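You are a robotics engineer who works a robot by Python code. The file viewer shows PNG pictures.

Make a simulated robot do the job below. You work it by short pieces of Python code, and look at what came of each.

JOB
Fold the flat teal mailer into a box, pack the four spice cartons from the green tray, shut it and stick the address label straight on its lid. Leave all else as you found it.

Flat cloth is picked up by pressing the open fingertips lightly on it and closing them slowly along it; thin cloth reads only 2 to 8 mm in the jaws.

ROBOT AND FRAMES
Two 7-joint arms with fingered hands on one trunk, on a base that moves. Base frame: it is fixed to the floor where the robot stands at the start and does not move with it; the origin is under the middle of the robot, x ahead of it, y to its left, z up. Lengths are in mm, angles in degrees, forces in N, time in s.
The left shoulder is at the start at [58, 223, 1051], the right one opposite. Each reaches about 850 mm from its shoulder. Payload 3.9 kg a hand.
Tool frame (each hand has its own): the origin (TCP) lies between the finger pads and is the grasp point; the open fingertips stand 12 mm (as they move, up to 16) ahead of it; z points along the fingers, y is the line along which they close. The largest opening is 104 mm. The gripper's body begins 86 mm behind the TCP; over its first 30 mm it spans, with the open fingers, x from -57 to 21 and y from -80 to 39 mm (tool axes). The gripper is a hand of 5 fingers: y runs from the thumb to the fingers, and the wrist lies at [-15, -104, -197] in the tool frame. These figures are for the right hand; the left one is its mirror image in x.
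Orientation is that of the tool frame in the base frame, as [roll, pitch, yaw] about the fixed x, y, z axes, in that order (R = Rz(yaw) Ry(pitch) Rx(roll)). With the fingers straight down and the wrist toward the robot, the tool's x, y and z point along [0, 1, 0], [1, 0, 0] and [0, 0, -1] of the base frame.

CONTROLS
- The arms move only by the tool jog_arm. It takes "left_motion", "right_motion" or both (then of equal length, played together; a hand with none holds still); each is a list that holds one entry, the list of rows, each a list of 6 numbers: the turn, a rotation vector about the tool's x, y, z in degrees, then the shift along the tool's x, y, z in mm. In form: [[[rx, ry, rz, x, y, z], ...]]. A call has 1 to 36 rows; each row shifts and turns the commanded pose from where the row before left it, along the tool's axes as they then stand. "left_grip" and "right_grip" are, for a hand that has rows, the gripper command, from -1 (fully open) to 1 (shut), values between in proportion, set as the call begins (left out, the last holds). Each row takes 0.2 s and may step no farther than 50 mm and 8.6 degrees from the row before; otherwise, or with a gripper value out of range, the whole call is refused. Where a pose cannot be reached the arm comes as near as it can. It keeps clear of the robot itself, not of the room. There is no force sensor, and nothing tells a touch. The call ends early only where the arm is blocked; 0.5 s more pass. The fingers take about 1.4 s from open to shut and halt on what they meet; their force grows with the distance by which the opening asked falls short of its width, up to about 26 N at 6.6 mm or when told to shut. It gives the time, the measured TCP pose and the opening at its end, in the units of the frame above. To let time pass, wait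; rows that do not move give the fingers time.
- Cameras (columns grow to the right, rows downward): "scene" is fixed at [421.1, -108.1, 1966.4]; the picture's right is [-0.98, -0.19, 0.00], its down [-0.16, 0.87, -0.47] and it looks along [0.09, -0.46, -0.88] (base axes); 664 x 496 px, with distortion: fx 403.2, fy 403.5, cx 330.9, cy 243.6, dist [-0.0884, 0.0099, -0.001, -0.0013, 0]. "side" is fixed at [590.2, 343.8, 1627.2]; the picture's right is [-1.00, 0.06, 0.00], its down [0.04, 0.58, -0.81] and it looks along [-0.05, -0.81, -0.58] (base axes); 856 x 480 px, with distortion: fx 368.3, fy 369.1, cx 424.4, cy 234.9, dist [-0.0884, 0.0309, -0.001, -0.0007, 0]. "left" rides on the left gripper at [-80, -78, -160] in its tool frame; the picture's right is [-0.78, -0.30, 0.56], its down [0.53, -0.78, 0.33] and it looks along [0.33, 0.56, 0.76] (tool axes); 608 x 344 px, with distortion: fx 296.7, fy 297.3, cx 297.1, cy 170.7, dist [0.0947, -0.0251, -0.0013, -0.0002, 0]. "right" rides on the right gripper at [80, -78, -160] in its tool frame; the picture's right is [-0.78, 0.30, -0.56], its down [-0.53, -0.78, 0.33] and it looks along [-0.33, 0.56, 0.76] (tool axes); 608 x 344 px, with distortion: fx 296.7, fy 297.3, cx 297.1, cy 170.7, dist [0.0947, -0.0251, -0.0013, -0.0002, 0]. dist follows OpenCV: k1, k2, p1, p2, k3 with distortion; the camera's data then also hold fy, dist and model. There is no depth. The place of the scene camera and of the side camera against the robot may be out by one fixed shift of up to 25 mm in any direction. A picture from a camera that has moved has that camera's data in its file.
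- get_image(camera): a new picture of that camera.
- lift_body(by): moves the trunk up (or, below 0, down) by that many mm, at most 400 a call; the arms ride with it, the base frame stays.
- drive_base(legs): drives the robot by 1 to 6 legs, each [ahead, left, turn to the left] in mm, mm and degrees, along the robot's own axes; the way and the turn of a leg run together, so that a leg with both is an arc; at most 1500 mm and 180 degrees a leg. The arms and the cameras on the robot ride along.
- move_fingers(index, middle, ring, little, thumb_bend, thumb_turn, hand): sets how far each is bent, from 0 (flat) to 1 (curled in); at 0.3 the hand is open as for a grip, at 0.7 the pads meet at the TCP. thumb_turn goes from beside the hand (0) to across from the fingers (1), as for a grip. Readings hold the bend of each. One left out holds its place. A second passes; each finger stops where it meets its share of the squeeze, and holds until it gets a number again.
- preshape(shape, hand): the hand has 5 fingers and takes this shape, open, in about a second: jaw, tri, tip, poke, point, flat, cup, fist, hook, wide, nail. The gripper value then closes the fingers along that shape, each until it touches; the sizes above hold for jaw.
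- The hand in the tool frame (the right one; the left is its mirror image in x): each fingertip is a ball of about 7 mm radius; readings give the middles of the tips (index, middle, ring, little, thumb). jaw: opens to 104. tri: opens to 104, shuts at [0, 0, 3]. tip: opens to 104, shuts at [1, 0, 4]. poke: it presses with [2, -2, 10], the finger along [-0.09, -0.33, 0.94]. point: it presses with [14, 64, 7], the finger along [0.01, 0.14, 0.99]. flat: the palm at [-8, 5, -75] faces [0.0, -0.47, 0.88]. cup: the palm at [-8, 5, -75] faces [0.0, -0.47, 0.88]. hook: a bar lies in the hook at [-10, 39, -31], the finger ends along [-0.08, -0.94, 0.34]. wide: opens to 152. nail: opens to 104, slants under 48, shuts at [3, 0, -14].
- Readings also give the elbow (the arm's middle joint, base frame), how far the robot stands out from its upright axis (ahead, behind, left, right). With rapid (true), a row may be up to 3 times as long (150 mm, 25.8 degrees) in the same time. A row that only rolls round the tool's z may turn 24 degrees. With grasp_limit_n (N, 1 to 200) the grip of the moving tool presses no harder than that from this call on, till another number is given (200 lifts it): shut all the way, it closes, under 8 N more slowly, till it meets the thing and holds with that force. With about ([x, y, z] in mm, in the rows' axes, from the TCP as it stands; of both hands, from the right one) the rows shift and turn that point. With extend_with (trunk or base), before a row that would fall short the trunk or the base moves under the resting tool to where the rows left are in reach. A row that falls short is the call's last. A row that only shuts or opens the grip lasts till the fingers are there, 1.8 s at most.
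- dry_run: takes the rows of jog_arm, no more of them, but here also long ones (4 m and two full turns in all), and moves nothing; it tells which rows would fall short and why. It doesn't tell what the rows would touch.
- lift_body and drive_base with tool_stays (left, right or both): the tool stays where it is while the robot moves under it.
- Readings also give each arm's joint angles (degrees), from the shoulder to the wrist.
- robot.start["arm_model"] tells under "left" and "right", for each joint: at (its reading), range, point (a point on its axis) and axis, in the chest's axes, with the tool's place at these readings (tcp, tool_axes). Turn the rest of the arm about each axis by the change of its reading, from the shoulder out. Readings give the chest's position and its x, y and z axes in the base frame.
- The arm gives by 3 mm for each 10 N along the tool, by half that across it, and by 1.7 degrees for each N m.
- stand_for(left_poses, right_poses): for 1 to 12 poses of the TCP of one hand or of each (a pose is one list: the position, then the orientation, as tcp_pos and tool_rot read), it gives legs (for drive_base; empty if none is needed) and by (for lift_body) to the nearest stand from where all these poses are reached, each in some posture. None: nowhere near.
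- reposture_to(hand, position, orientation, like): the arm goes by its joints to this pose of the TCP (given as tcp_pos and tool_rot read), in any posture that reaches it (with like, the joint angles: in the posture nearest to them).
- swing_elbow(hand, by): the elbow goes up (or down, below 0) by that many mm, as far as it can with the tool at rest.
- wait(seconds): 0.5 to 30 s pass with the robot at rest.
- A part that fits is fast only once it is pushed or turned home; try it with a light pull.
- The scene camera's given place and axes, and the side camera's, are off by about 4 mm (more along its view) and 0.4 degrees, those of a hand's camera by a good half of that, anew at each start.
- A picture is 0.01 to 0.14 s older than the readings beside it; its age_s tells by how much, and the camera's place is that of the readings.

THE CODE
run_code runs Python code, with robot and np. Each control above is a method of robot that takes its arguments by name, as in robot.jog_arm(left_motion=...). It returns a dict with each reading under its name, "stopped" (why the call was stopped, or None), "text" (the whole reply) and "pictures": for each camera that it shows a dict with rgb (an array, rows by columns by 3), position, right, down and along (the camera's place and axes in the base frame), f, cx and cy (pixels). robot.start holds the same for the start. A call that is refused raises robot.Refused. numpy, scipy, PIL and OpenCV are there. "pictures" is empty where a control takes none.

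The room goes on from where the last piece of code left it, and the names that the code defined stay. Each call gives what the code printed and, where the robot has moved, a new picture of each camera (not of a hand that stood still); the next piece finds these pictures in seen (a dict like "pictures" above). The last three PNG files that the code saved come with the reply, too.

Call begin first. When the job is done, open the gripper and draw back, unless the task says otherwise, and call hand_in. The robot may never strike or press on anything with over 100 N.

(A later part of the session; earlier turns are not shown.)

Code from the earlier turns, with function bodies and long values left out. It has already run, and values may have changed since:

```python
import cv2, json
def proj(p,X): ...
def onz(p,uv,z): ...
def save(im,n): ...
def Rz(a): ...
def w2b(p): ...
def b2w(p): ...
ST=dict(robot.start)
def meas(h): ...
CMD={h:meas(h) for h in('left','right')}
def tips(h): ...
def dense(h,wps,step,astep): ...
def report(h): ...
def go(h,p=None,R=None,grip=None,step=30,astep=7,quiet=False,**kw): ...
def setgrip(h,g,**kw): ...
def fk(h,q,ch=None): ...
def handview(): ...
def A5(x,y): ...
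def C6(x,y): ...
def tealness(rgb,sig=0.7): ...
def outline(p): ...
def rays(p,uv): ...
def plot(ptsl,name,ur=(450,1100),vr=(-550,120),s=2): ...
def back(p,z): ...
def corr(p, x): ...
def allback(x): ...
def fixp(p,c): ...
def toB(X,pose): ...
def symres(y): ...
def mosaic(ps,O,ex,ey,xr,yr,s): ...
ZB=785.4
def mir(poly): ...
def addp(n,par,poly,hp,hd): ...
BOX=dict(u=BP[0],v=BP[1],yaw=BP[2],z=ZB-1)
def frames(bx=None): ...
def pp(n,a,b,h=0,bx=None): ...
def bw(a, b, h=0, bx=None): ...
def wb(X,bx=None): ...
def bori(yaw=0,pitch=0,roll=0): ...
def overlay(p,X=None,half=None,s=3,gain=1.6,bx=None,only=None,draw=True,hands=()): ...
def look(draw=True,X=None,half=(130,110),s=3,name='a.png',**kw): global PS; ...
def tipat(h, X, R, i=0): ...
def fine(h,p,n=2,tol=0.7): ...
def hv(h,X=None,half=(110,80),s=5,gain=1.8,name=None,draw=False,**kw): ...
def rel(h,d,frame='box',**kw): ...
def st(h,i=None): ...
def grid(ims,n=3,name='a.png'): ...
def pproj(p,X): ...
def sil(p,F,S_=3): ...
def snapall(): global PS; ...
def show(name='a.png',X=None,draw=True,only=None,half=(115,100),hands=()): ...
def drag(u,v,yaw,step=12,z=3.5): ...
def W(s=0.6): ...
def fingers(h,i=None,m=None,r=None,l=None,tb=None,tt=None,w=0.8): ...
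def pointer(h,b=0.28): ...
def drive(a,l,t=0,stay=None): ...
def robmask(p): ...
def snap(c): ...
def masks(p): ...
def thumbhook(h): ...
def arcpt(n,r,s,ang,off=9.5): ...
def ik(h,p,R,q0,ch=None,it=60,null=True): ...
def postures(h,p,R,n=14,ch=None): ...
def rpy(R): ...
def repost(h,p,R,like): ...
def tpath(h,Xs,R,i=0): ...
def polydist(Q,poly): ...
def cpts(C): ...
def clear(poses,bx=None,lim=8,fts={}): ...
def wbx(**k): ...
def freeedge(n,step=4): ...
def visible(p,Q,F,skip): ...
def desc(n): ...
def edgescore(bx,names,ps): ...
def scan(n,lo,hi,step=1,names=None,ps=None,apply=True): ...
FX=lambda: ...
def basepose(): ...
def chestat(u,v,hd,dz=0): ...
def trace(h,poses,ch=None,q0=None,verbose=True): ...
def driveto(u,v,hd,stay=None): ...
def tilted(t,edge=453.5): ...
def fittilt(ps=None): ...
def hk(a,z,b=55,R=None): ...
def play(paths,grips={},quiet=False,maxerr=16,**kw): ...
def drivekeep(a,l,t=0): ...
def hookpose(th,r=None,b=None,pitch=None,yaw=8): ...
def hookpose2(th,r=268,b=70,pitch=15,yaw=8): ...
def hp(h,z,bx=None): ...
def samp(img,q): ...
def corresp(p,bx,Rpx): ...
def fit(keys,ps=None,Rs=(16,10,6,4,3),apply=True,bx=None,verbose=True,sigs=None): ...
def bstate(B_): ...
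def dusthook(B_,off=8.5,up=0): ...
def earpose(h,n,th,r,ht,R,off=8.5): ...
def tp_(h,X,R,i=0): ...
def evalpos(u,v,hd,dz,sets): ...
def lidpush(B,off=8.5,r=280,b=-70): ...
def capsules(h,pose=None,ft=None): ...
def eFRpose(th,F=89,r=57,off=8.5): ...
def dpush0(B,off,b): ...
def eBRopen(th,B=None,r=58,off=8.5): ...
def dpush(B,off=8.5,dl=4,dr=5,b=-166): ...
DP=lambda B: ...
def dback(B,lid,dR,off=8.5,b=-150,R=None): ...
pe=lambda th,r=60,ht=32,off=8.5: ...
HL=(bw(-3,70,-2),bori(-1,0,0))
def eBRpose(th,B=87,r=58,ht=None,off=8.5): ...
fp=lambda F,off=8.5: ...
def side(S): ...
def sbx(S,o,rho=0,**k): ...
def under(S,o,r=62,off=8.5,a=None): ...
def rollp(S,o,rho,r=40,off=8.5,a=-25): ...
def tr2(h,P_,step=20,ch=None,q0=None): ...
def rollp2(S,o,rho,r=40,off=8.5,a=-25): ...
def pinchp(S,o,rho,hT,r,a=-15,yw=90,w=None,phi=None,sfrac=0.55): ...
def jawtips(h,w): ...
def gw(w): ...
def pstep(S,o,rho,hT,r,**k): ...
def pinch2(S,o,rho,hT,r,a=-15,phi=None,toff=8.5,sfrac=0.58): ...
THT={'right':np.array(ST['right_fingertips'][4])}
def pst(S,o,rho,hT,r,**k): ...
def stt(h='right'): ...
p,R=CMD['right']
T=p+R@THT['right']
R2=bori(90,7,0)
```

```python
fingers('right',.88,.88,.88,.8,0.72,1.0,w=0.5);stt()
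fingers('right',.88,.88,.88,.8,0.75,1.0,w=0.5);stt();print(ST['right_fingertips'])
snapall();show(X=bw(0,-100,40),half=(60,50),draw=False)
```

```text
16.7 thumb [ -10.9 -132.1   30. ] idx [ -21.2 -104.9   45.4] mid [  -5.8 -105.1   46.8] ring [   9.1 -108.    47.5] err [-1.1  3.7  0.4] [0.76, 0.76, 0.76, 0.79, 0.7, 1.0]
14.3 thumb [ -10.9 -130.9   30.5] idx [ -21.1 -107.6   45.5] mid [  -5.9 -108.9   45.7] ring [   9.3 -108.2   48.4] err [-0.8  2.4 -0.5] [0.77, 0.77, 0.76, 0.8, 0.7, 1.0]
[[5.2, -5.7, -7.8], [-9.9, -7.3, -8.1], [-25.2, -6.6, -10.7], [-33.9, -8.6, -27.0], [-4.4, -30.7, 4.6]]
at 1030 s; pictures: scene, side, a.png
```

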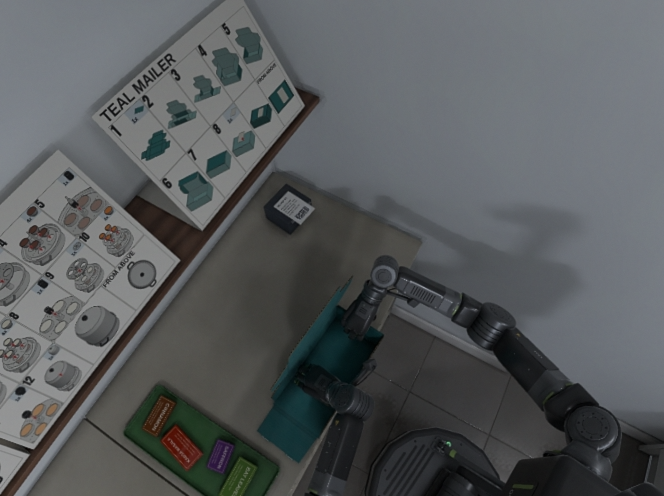

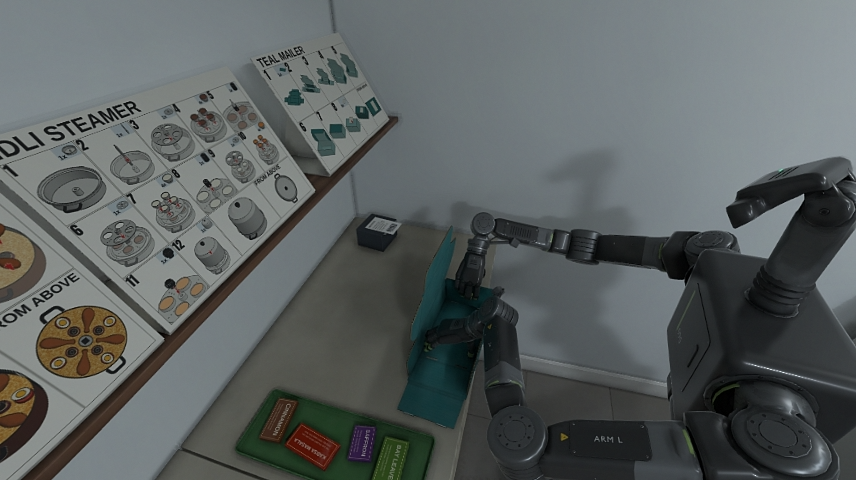

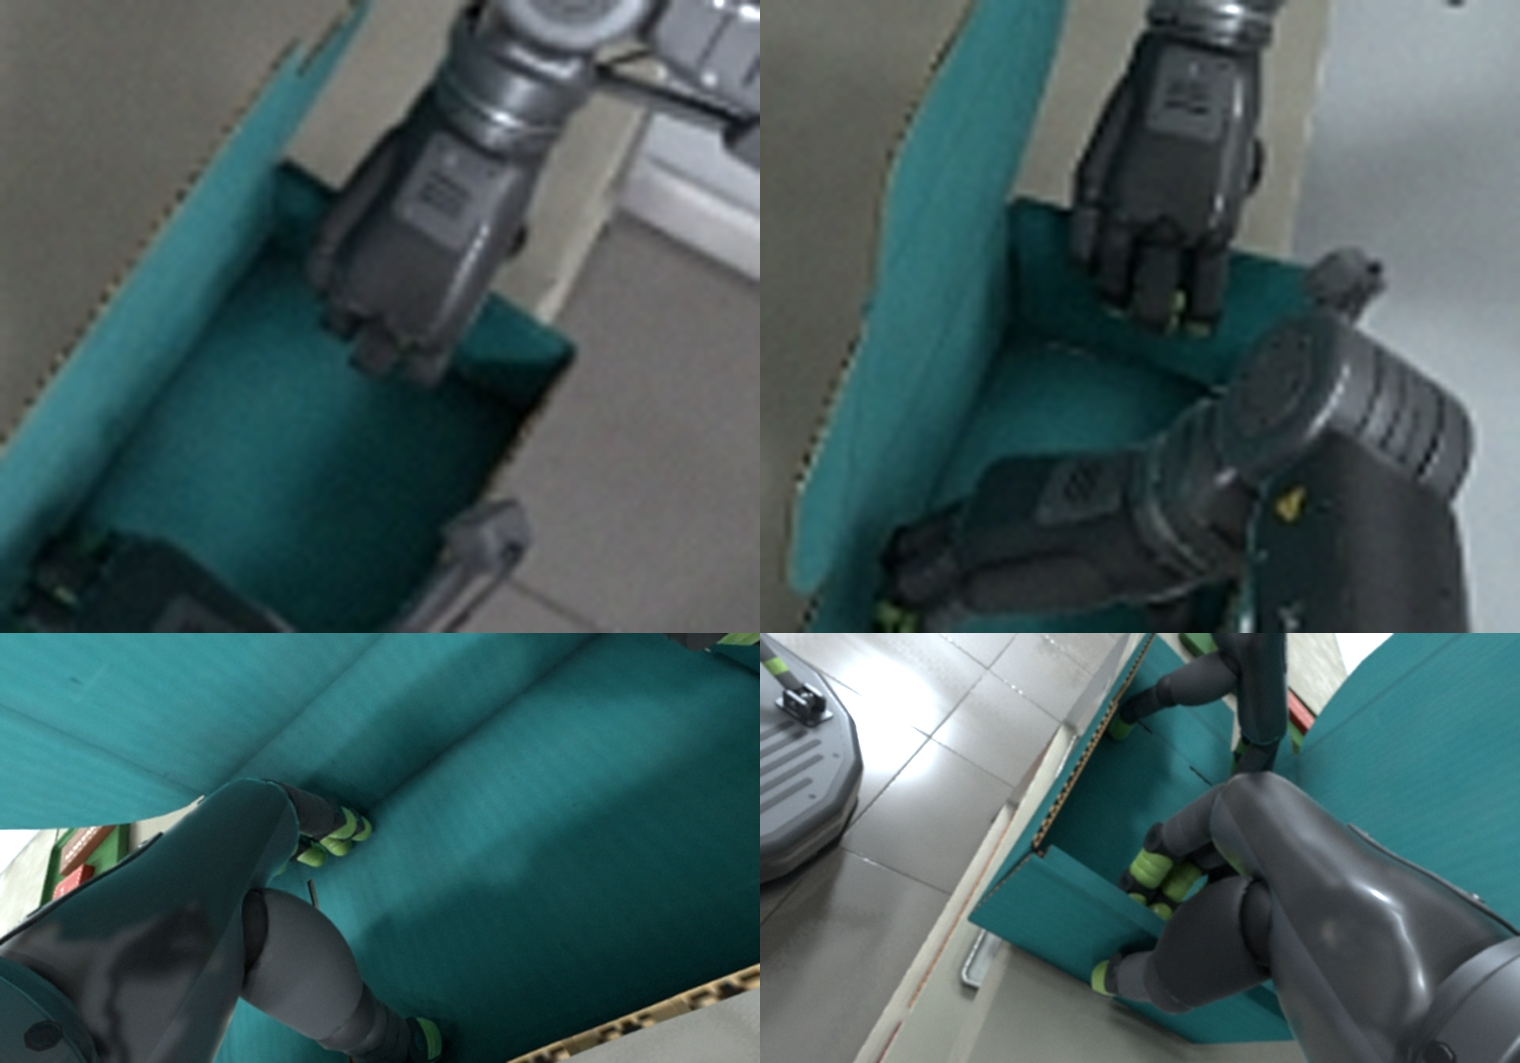

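```python
fingers('right',.4,.4,.4,.4,w=0.5);stt()
snapall();show('b.png',X=bw(0,-100,40),half=(60,50),draw=False)
setgrip('right',-0.5);W(0.5);stt()
p,R=CMD['right'];go('right',p+Rz(BOX['yaw'])@[0,-5,85],R,step=15,quiet=True)
snapall();BOX.update(oR=90,sR=90,iR=90,eFR=90,eBR=90);fit(['u','v','yaw','oR','B','lid','F']);show(X=bw(0,-100,40),half=(60,50))
```

```text
62.6 thumb [ -11.6 -135.5   28. ] idx [-21.4 -58.9  39. ] mid [ -4.  -58.7  38.4] ring [ 11.5 -59.6  41.5] err [-0.6 -1.3 -1.9] [0.4, 0.4, 0.4, 0.53, 0.63, 1.0]
75.5 thumb [ -15.8 -151.    28.3] idx [-21.5 -58.7  38.5] mid [ -4.1 -58.6  38.5] ring [ 11.5 -59.5  41.6] err [-0.7 -1.2 -1.8] [0.4, 0.4, 0.4, 0.4, 0.41, 0.99]
fit u=519.2(0.4) v=-179.3(0.6) yaw=-5.5(0.2) oR=88.5(1.4) B=88.3(0.9) lid=5.6(1.3) F=86.8(0.7) n 673 med 0.83
at 1040 s; pictures: scene, right, side, b.png, a.png
```

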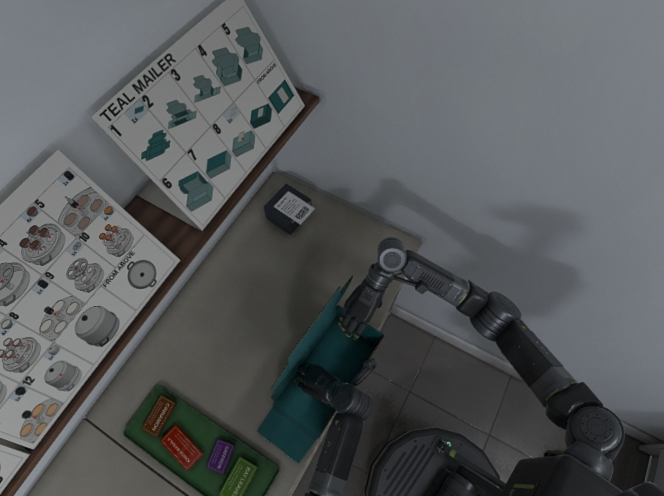

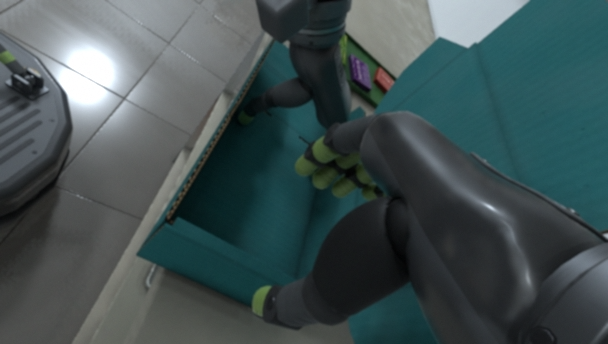

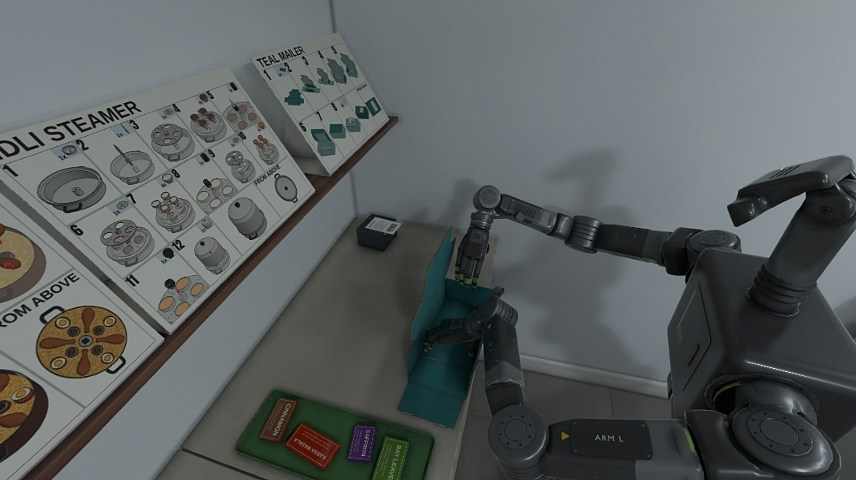

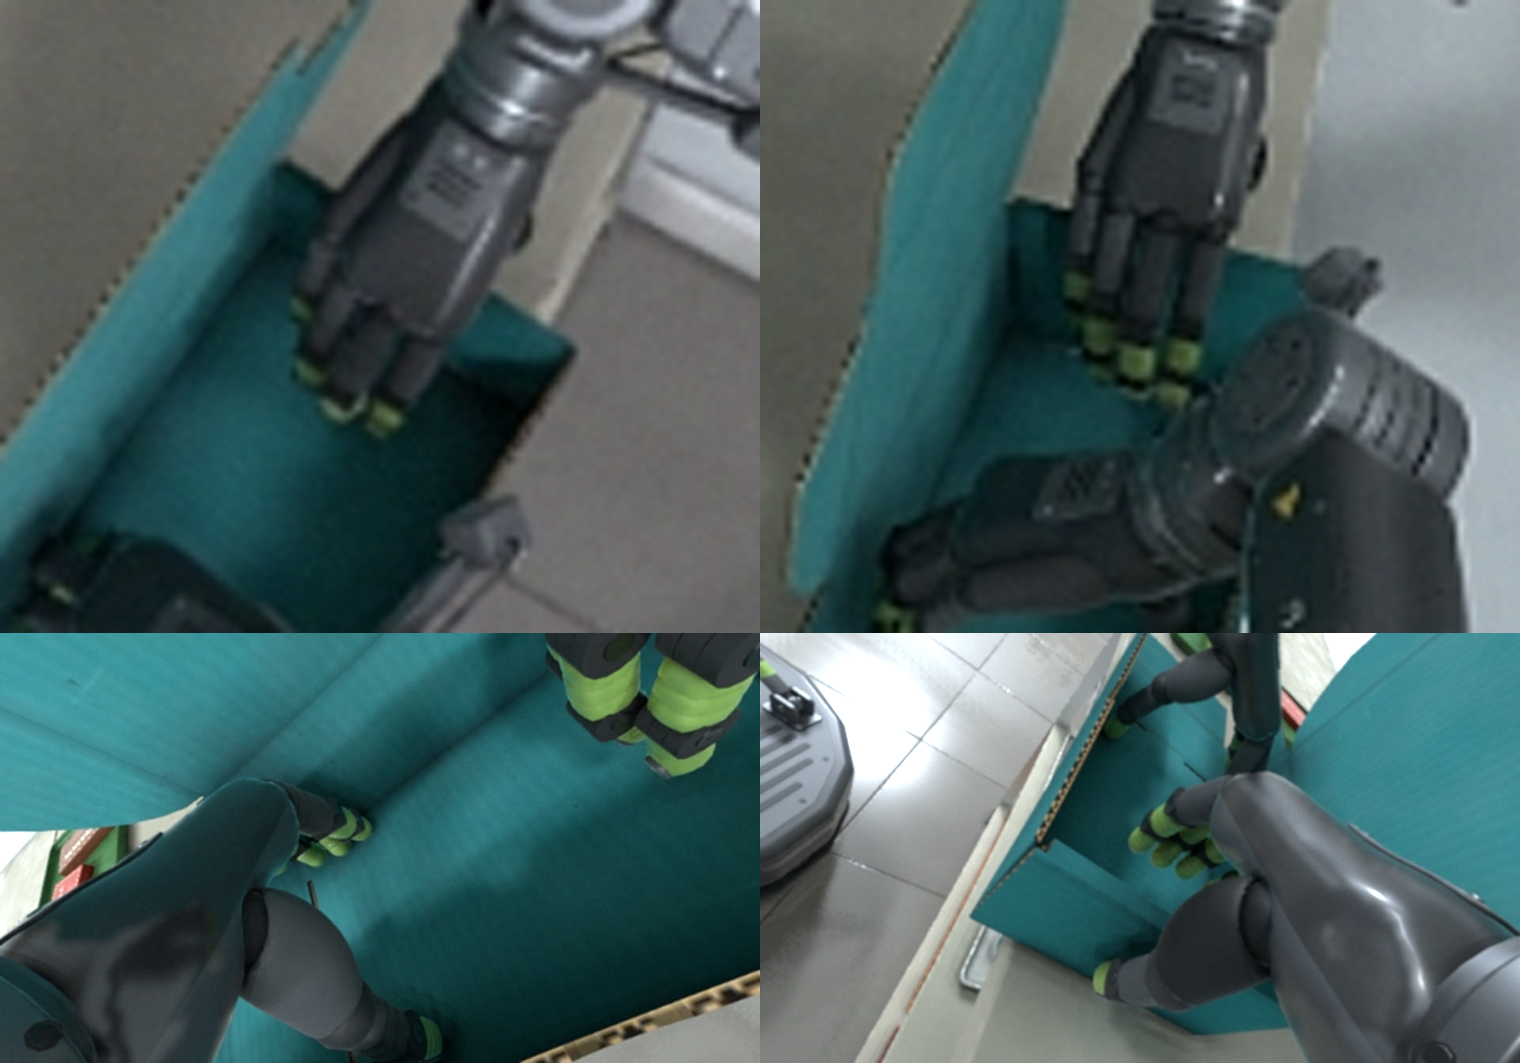

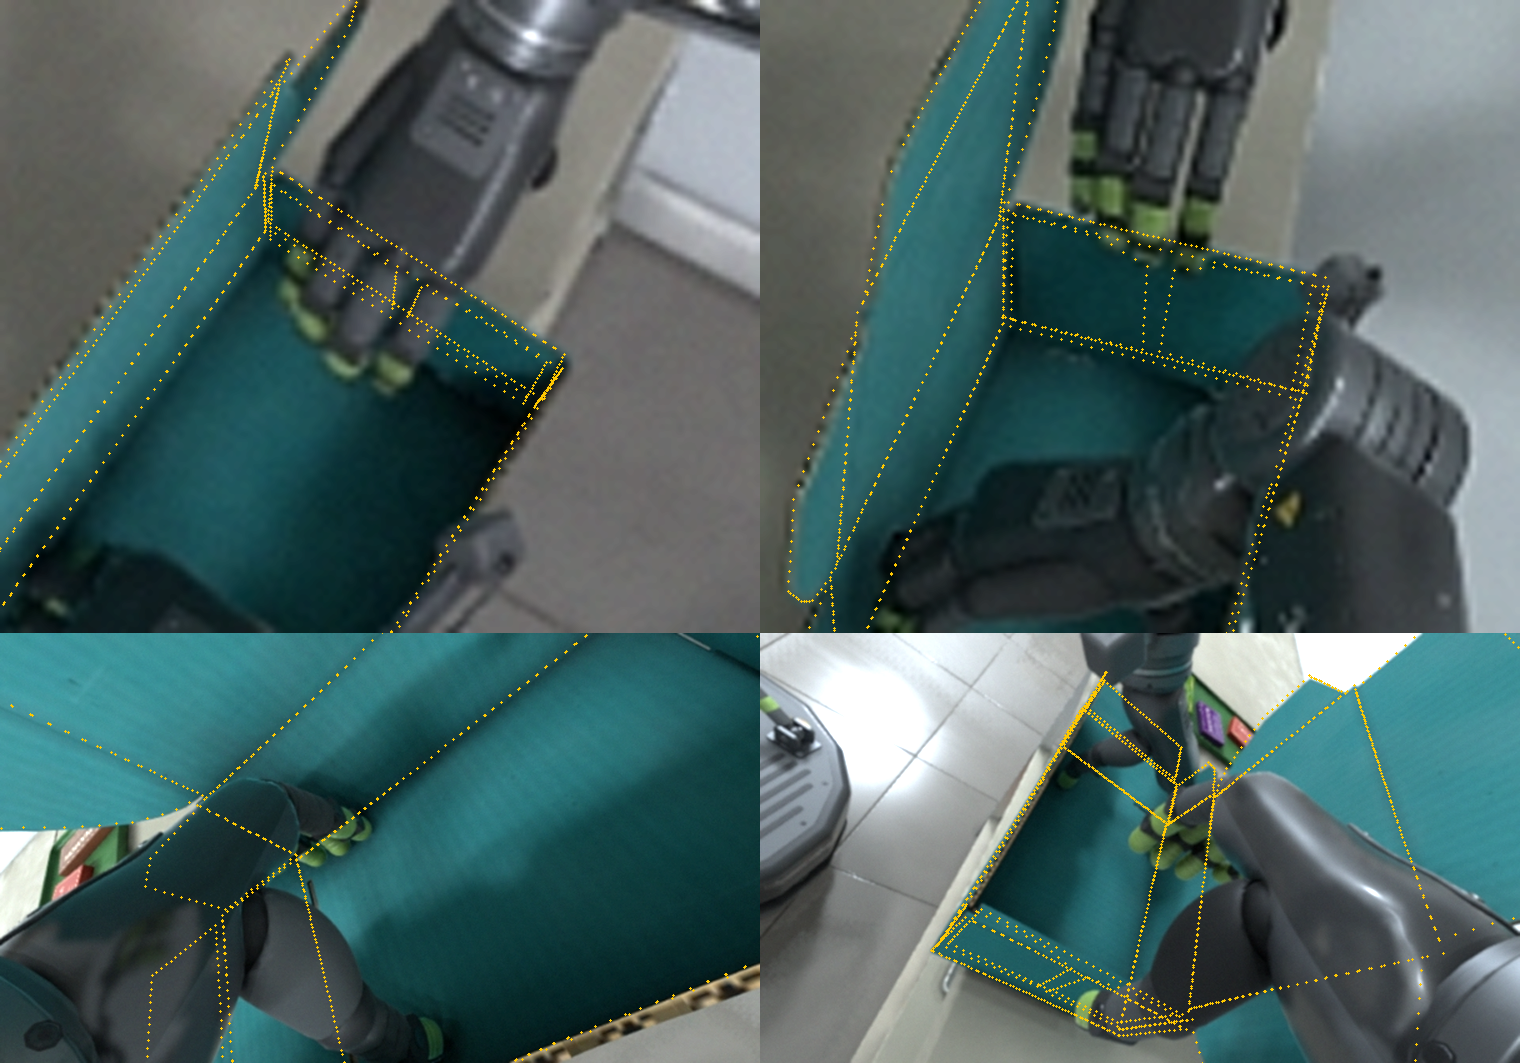

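```python
go('right',bw(-20,-190,150),bori(70,10,0),quiet=True)
go('left',bw(-3,68,25),HL[1],step=6,quiet=True);setgrip('left',0.5)
P_=[(bw(0,50,60),bori(-10,0,0)),(bw(5,10,70),bori(-60,5,0))]
print(tr2('left',P_),set(clear({'left':p,'right':None},BOX,10) for p in dense('left',P_,20,8)))
play({'left':dense('left',P_,20,6)})
snapall()
a=overlay(PS['left'],None,None,2.4,2.4,draw=False);b=overlay(PS['left'],None,None,2.4,2.4,draw=True)
save(a,'a.png');save(b,'b.png')
```

```text
end [ 72.  12. -71.  75.  64. -55.   2.] minm 34 maxdq 9 err 0 elbv 209..224 {'l.palm-lid:7 HANDS f0-f0:112', 'HANDS f0-f0:128', 'HANDS palm-f0:135', 'l.palm-lid:8 HANDS f0-f0:120', 'HANDS cam-f0:123', 'HANDS cam-f0:148', 'HANDS cam-f0:126', 'HANDS cam-f0:138', 'HANDS palm-f0:141'}
left tcp [ 525.3 -170.6  856.4] err [ 0.2 -0.8  1. ] aerr [-0.2 -0.1 -0.1] w 27.2 elb [ 363.  226. 1050.] q [ 79  14 -82  75  71 -48   6]
at 1049 s; pictures: scene, right, left, side, a.png, b.png
```

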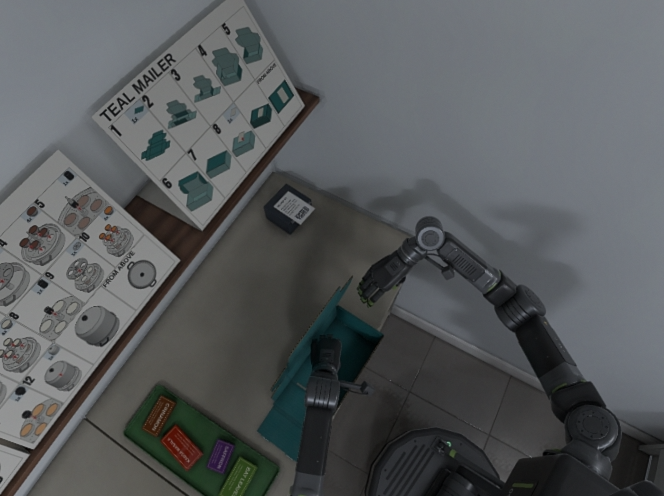

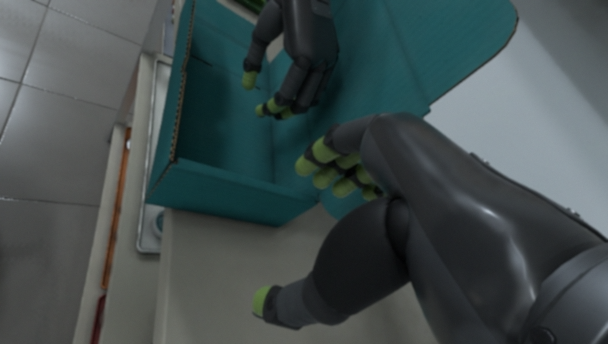

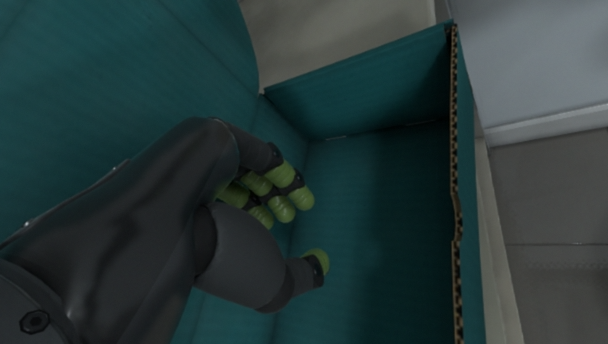

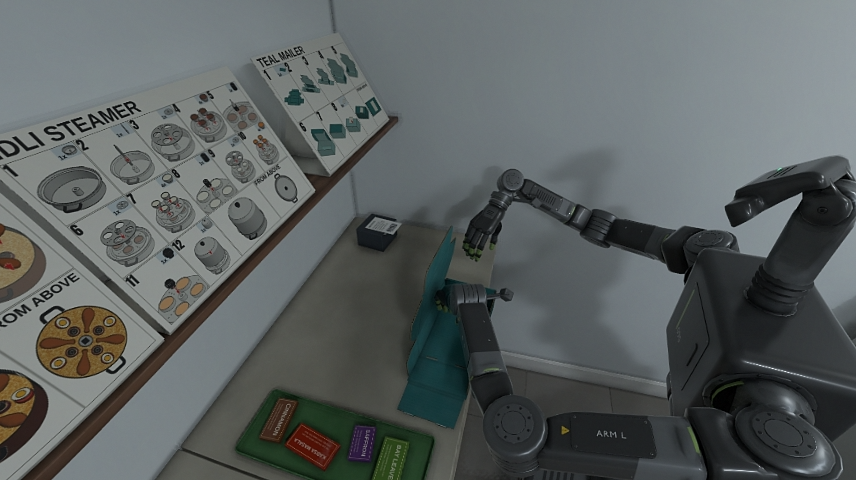

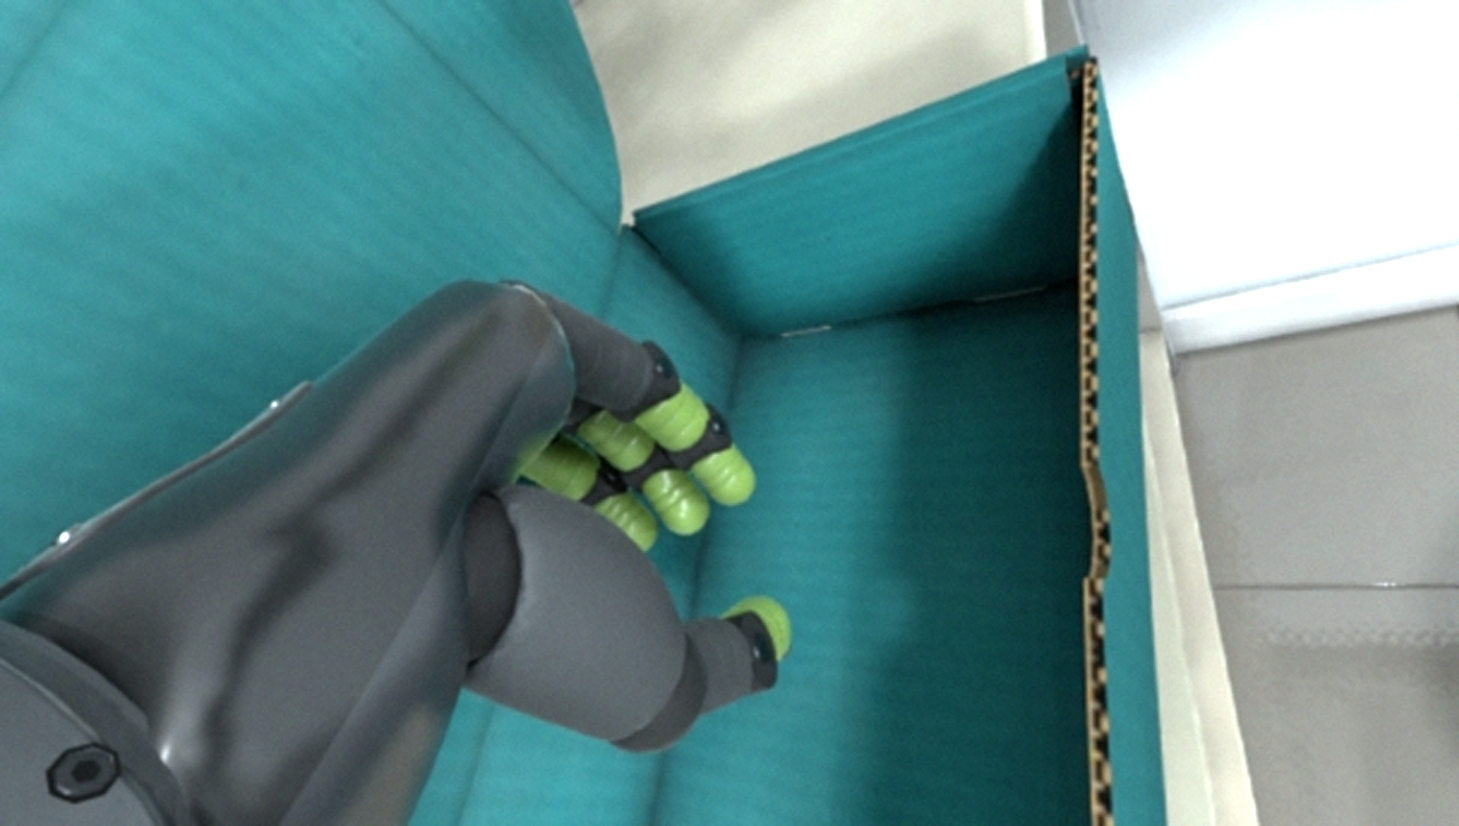

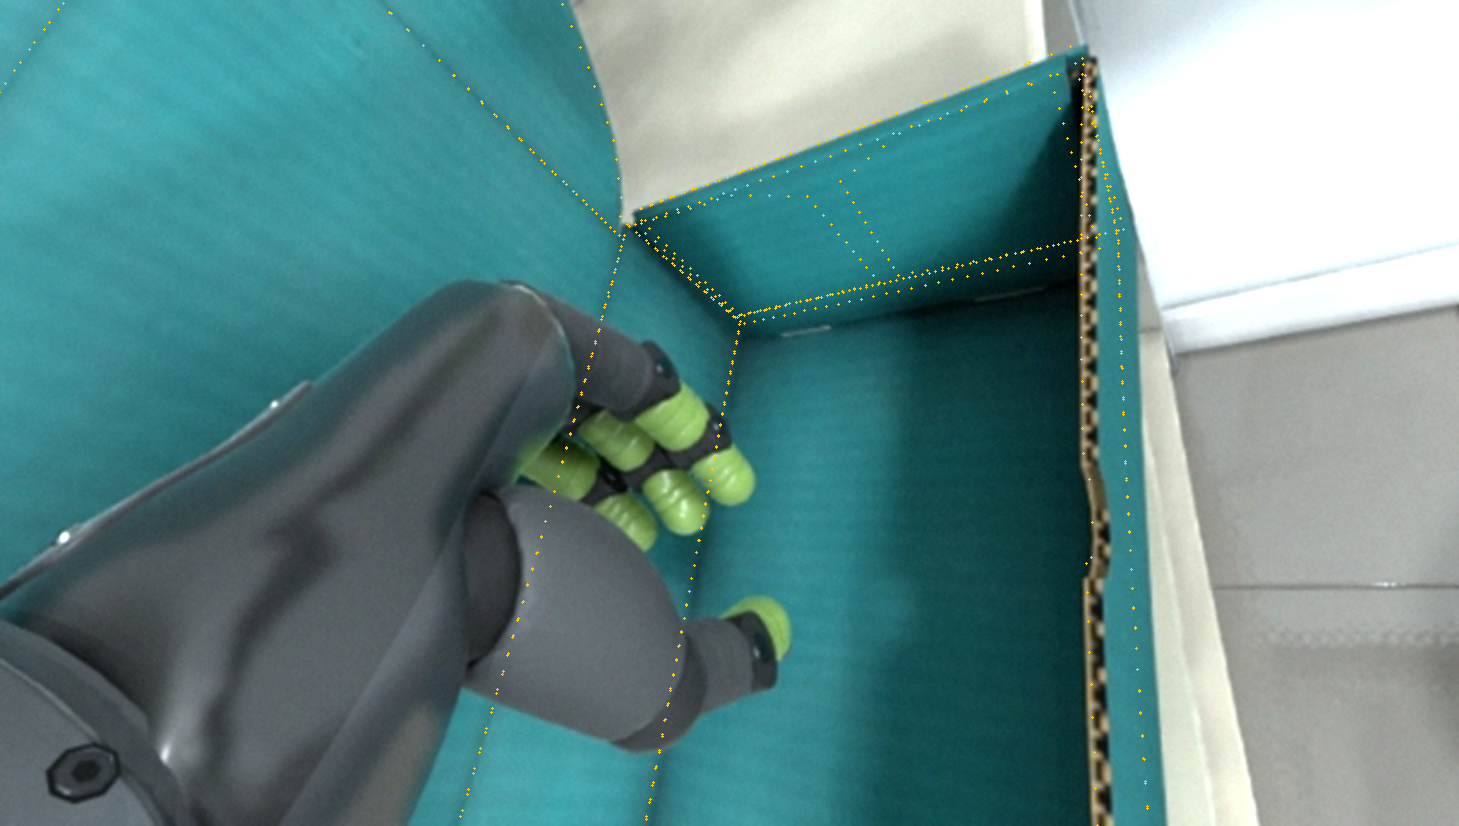

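```python
for uv in [(806/2.4,331/2.4),(1008/2.4,294/2.4)]:
    print(wb(b2w(onz(PS['left'],uv,ZB+1))).round(1))
P_=[(bw(-10,40,110),bori(-50,5,0)),(bw(-15,110,130),bori(-45,5,0))]
play({'left':dense('left',P_,20,6)},quiet=True)
setgrip('right',gw(56));Rp=bori(90,0,0)
P_=[(bw(-12,-113,110),Rp),(bw(-12,-113,15),Rp)]
print(tr2('right',P_),set(clear({'right':p,'left':None},BOX,6) for p in dense('right',P_,20,8)[-6:]))
play({'right':dense('right',P_[:1],20,6)},quiet=True);go('right',*P_[1],step=10);stt()
setgrip('right',1);W(1);stt()
snapall();show(X=bw(0,-100,40),half=(60,50),draw=False)
```

```text
[  36.9 -102.7    1. ]
[ -43.6 -102.1    1. ]
end [ 67.  32. -60.  56.  99. -81. -80.] minm 29 maxdq 17 err 0 elbv -476..-420 {'HANDS f0-f2:134', 'HANDS f0-f2:124', 'r.f0-base:3 r.f2-base:5 r.f1-base:3 HANDS f0-f1:155', 'HANDS f0-f1:148', 'HANDS f0-f2:128', 'HANDS f0-f2:141'}
right tcp [ 495.4 -290.7  800.5] err [-1.  -0.1  0.1] aerr [ 0.3 -0.  -0.3] w 55.1 elb [ 194. -406.  981.] q [ 61  28 -43  57  86 -88 -78]
55.1 thumb [ -12.7 -148.3   12.4] idx [-18.7 -78.   11.9] mid [ -2.7 -77.7  11.6] ring [ 14.  -77.3  13.9] err [-1.  -0.2  0.1] [0.49, 0.49, 0.48, 0.48, 0.5, 1.0]
4.0 thumb [ -15.6 -124.7   13.3] idx [ -24.3 -106.3   11.8] mid [  -2.4 -105.5   10.2] ring [  15.3 -105.6   16.7] err [-0.2  0.3 -0.3] [0.7, 0.7, 0.7, 0.71, 0.66, 1.0]
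at 1060 s; pictures: scene, right, left, side, a.png
```

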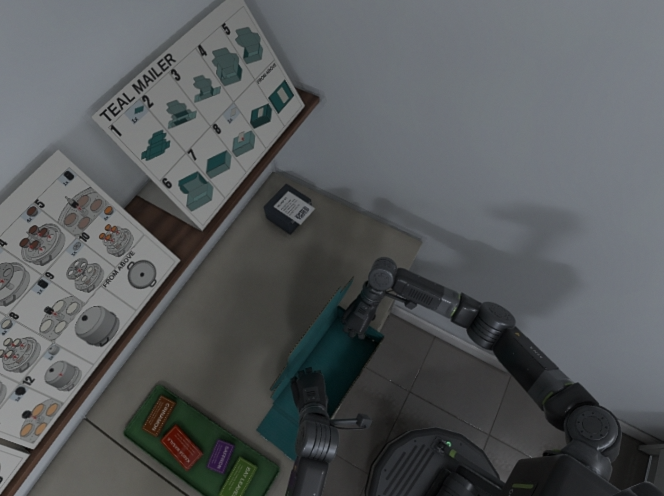

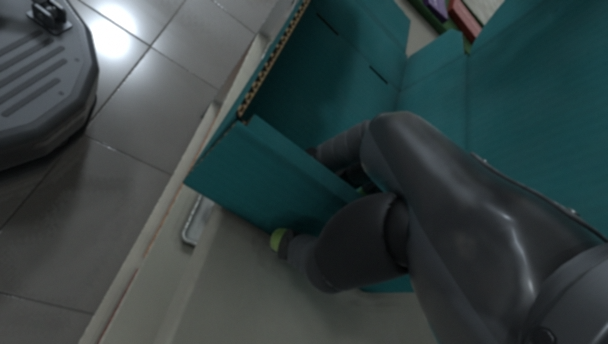

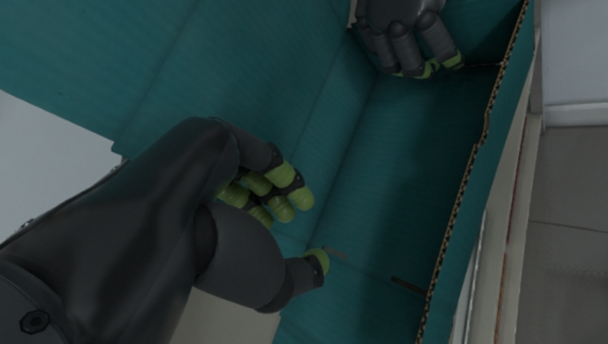

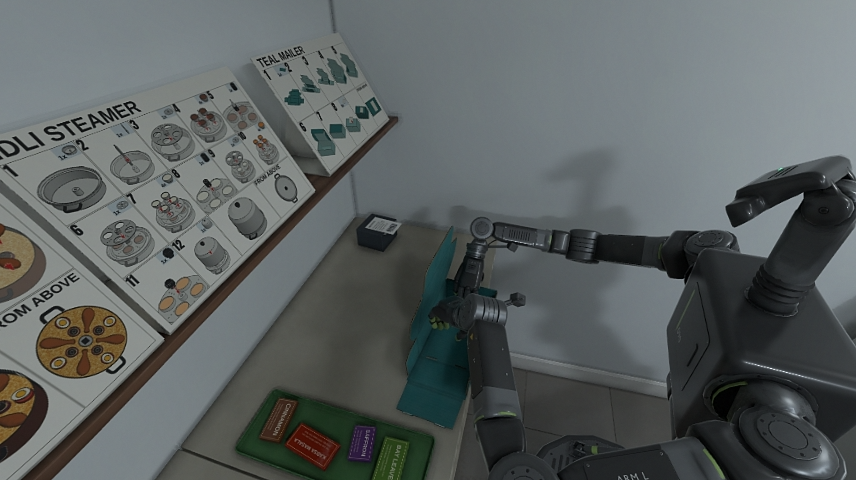

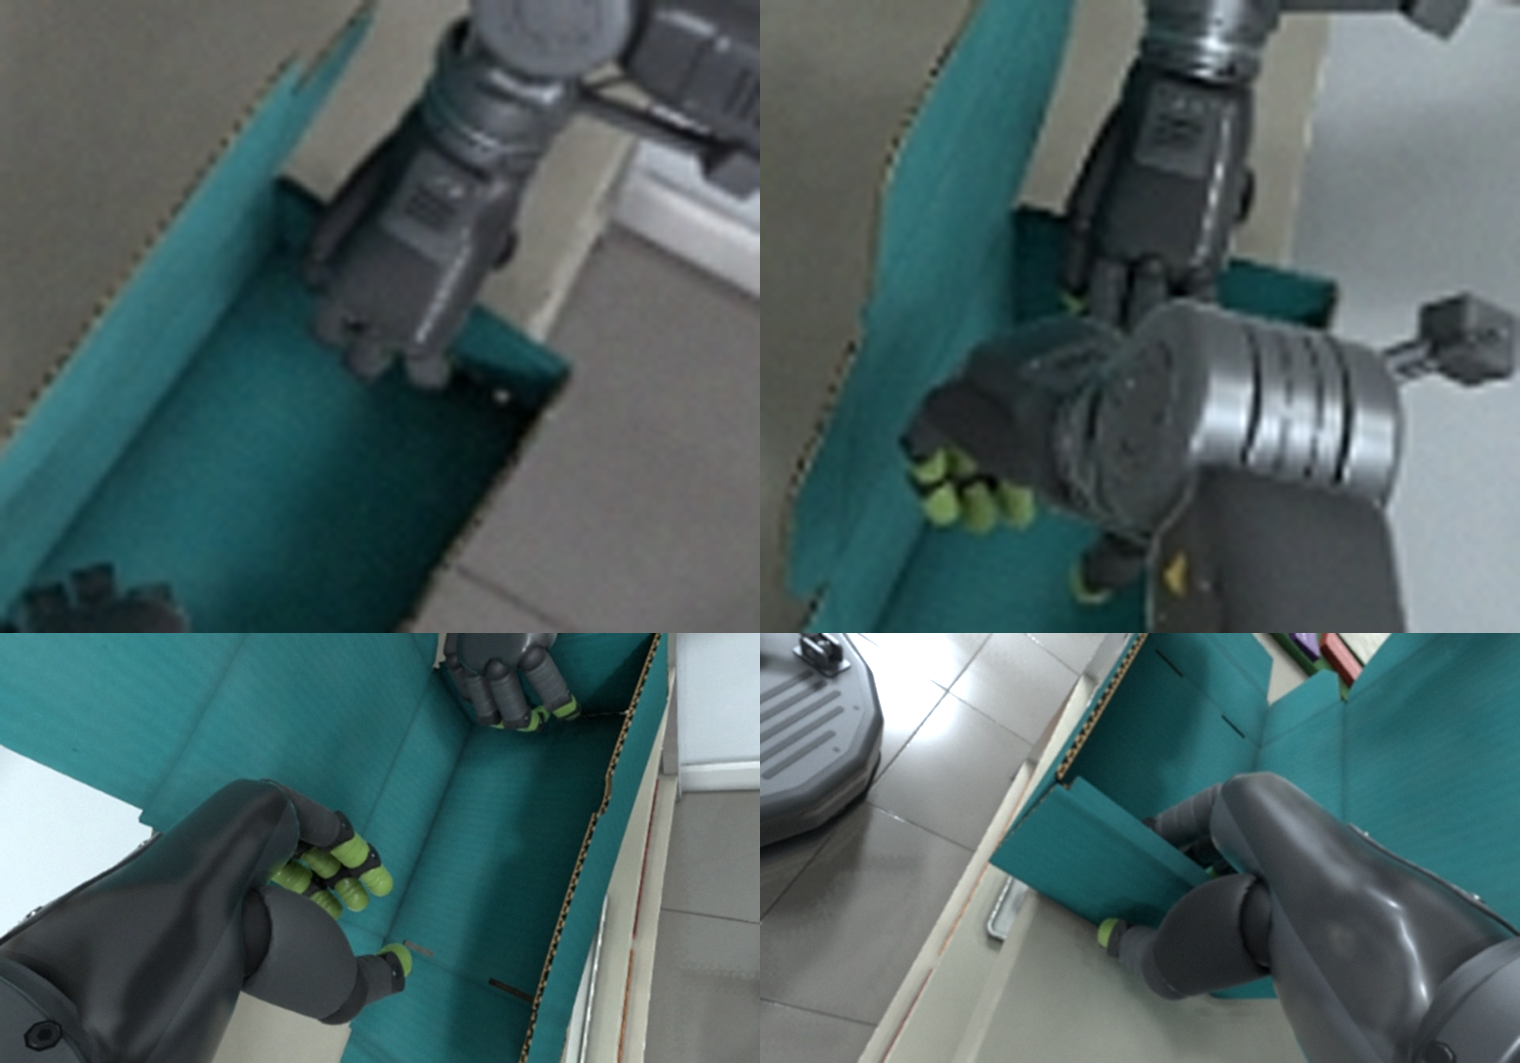

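```python
setgrip('right',gw(50));W(0.5)
rel('right',[0,0,95],step=15);go('right',bw(-20,-190,150),bori(70,10,0),quiet=True)
play({'left':dense('left',[(bw(-10,40,110),bori(-50,5,0)),(bw(0,0,65),bori(-60,5,0))],20,6)},quiet=True)
snapall();fit(['u','v','yaw','oR','B','lid','F'])
p=PS['left']
save(np.vstack([overlay(p,bw(0,-112,10),(100,40),7,2.6,draw=False),overlay(p,bw(0,-112,10),(100,40),7,2.6,draw=True)]),'a.png')
```

```text
fit u=518.6(0.5) v=-179.8(0.8) yaw=-7.2(0.2) oR=89.0(0.9) B=87.8(1.1) lid=6.2(1.4) F=88.8(0.6) n 843 med 1.03
at 1068 s; pictures: scene, right, left, side, a.png
```

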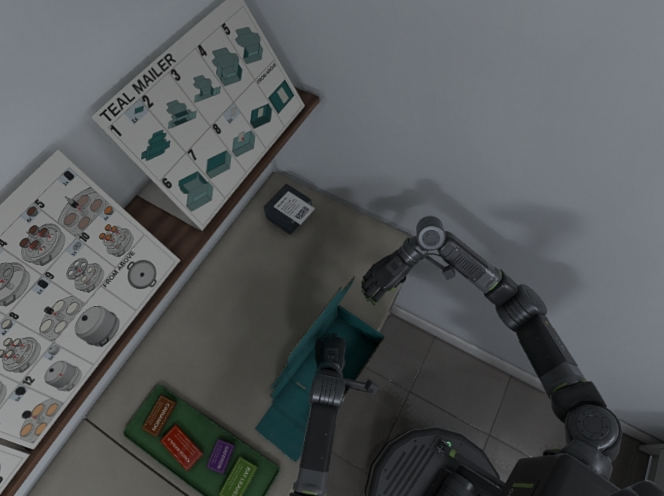

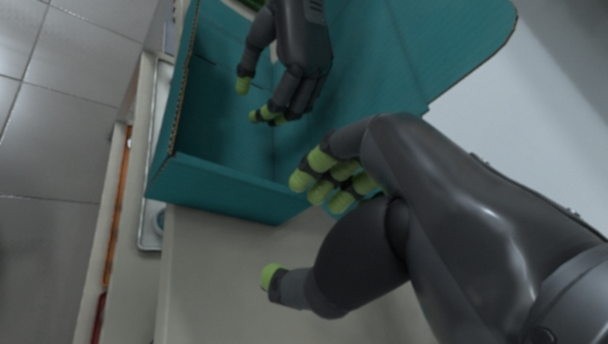

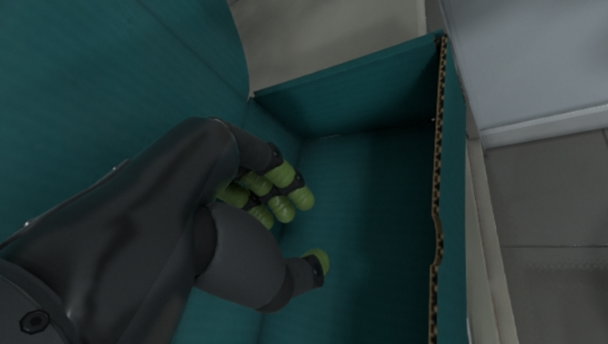

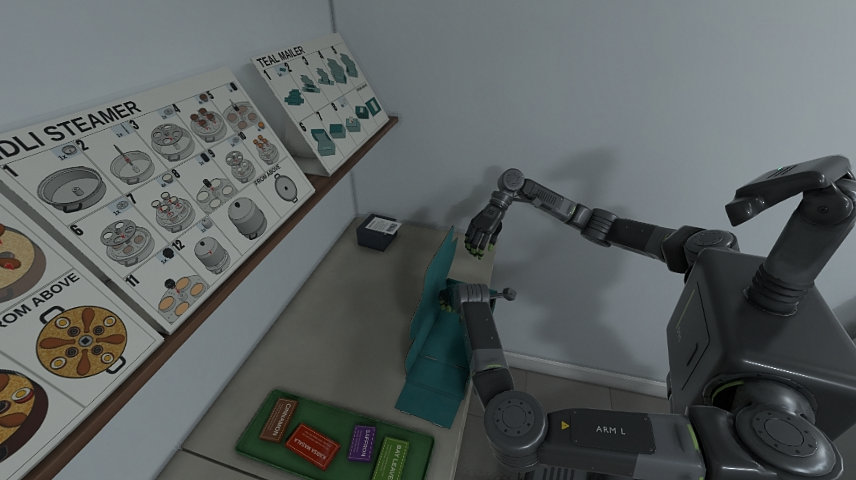

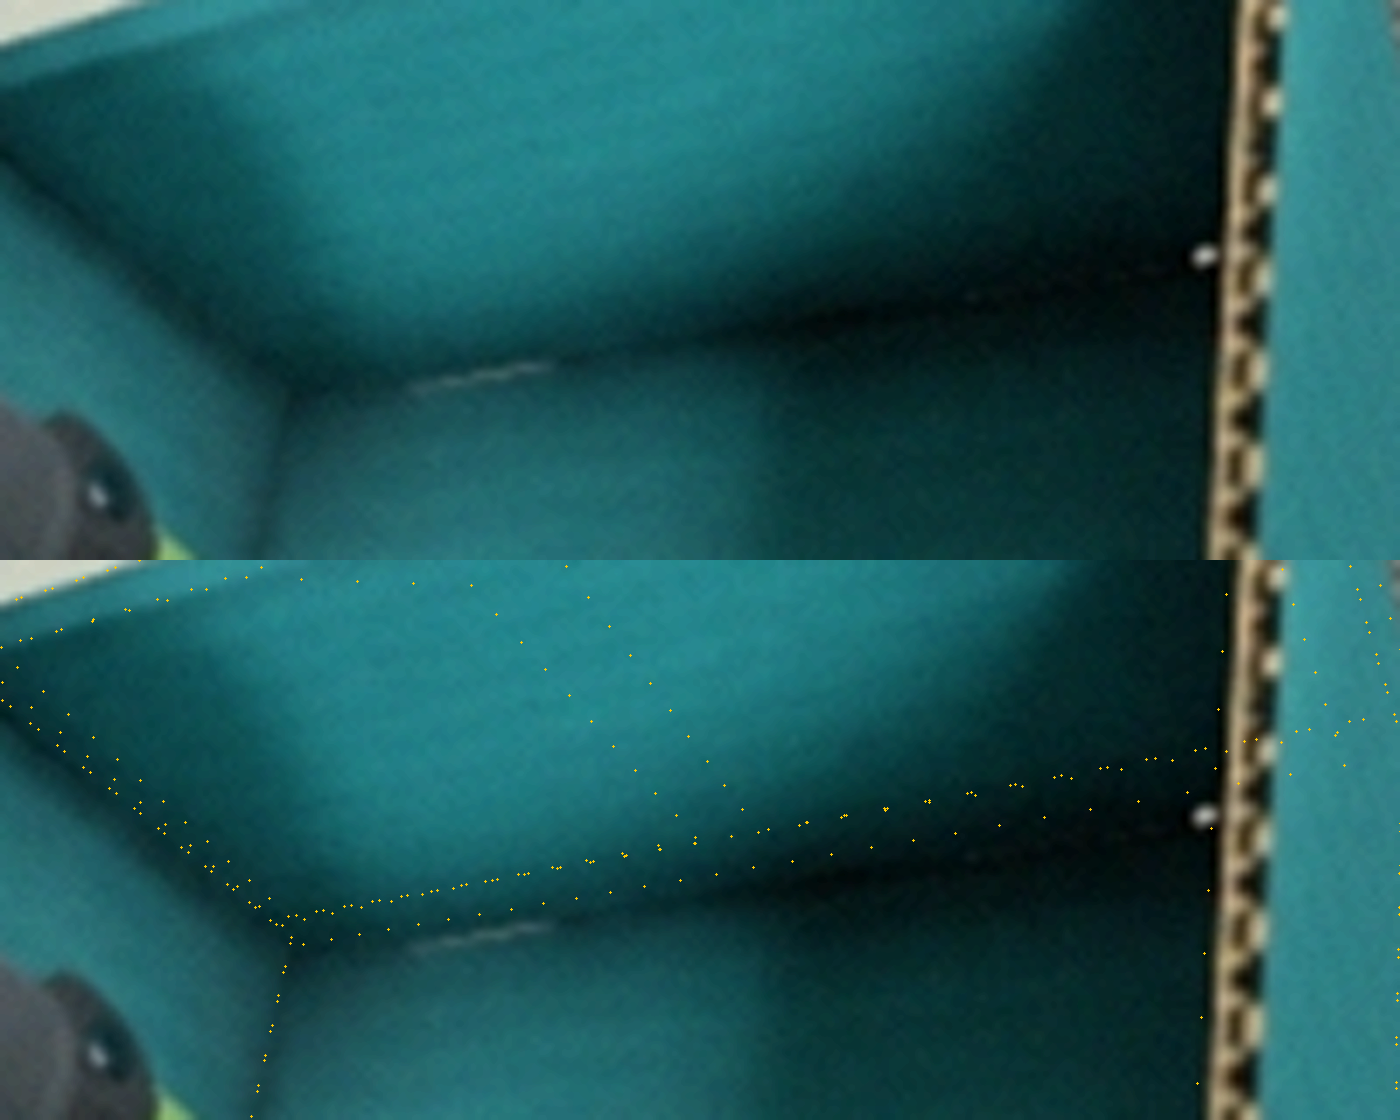

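```python
go('left',bw(0,-50,45),bori(-70,0,0),step=15,quiet=True)
snapall();p=PS['left']
c=proj(p,w2b(bw(0,-112,0)));print(c)
a=np.clip(p['rgb'].astype(float)*2.8,0,255).astype(np.uint8)
im=cv2.resize(a[100:260,250:560],None,fx=4.8,fy=4.8,interpolation=cv2.INTER_CUBIC).copy()
for aa in (-56,-25,25,56):
    for bb,col in ((-102,(255,0,0)),(-112,(255,255,0)),(-117,(255,0,255))):
        q=(np.array(proj(p,w2b(bw(aa,bb,0)))).ravel()-[250,100]+0.5)*4.8-0.5;cv2.circle(im,(int(q[0]),int(q[1])),2,col,-1)
save(im,'a.png')
```

```text
[[328.9 165.6]]
at 1069 s; pictures: scene, left, side, a.png
```

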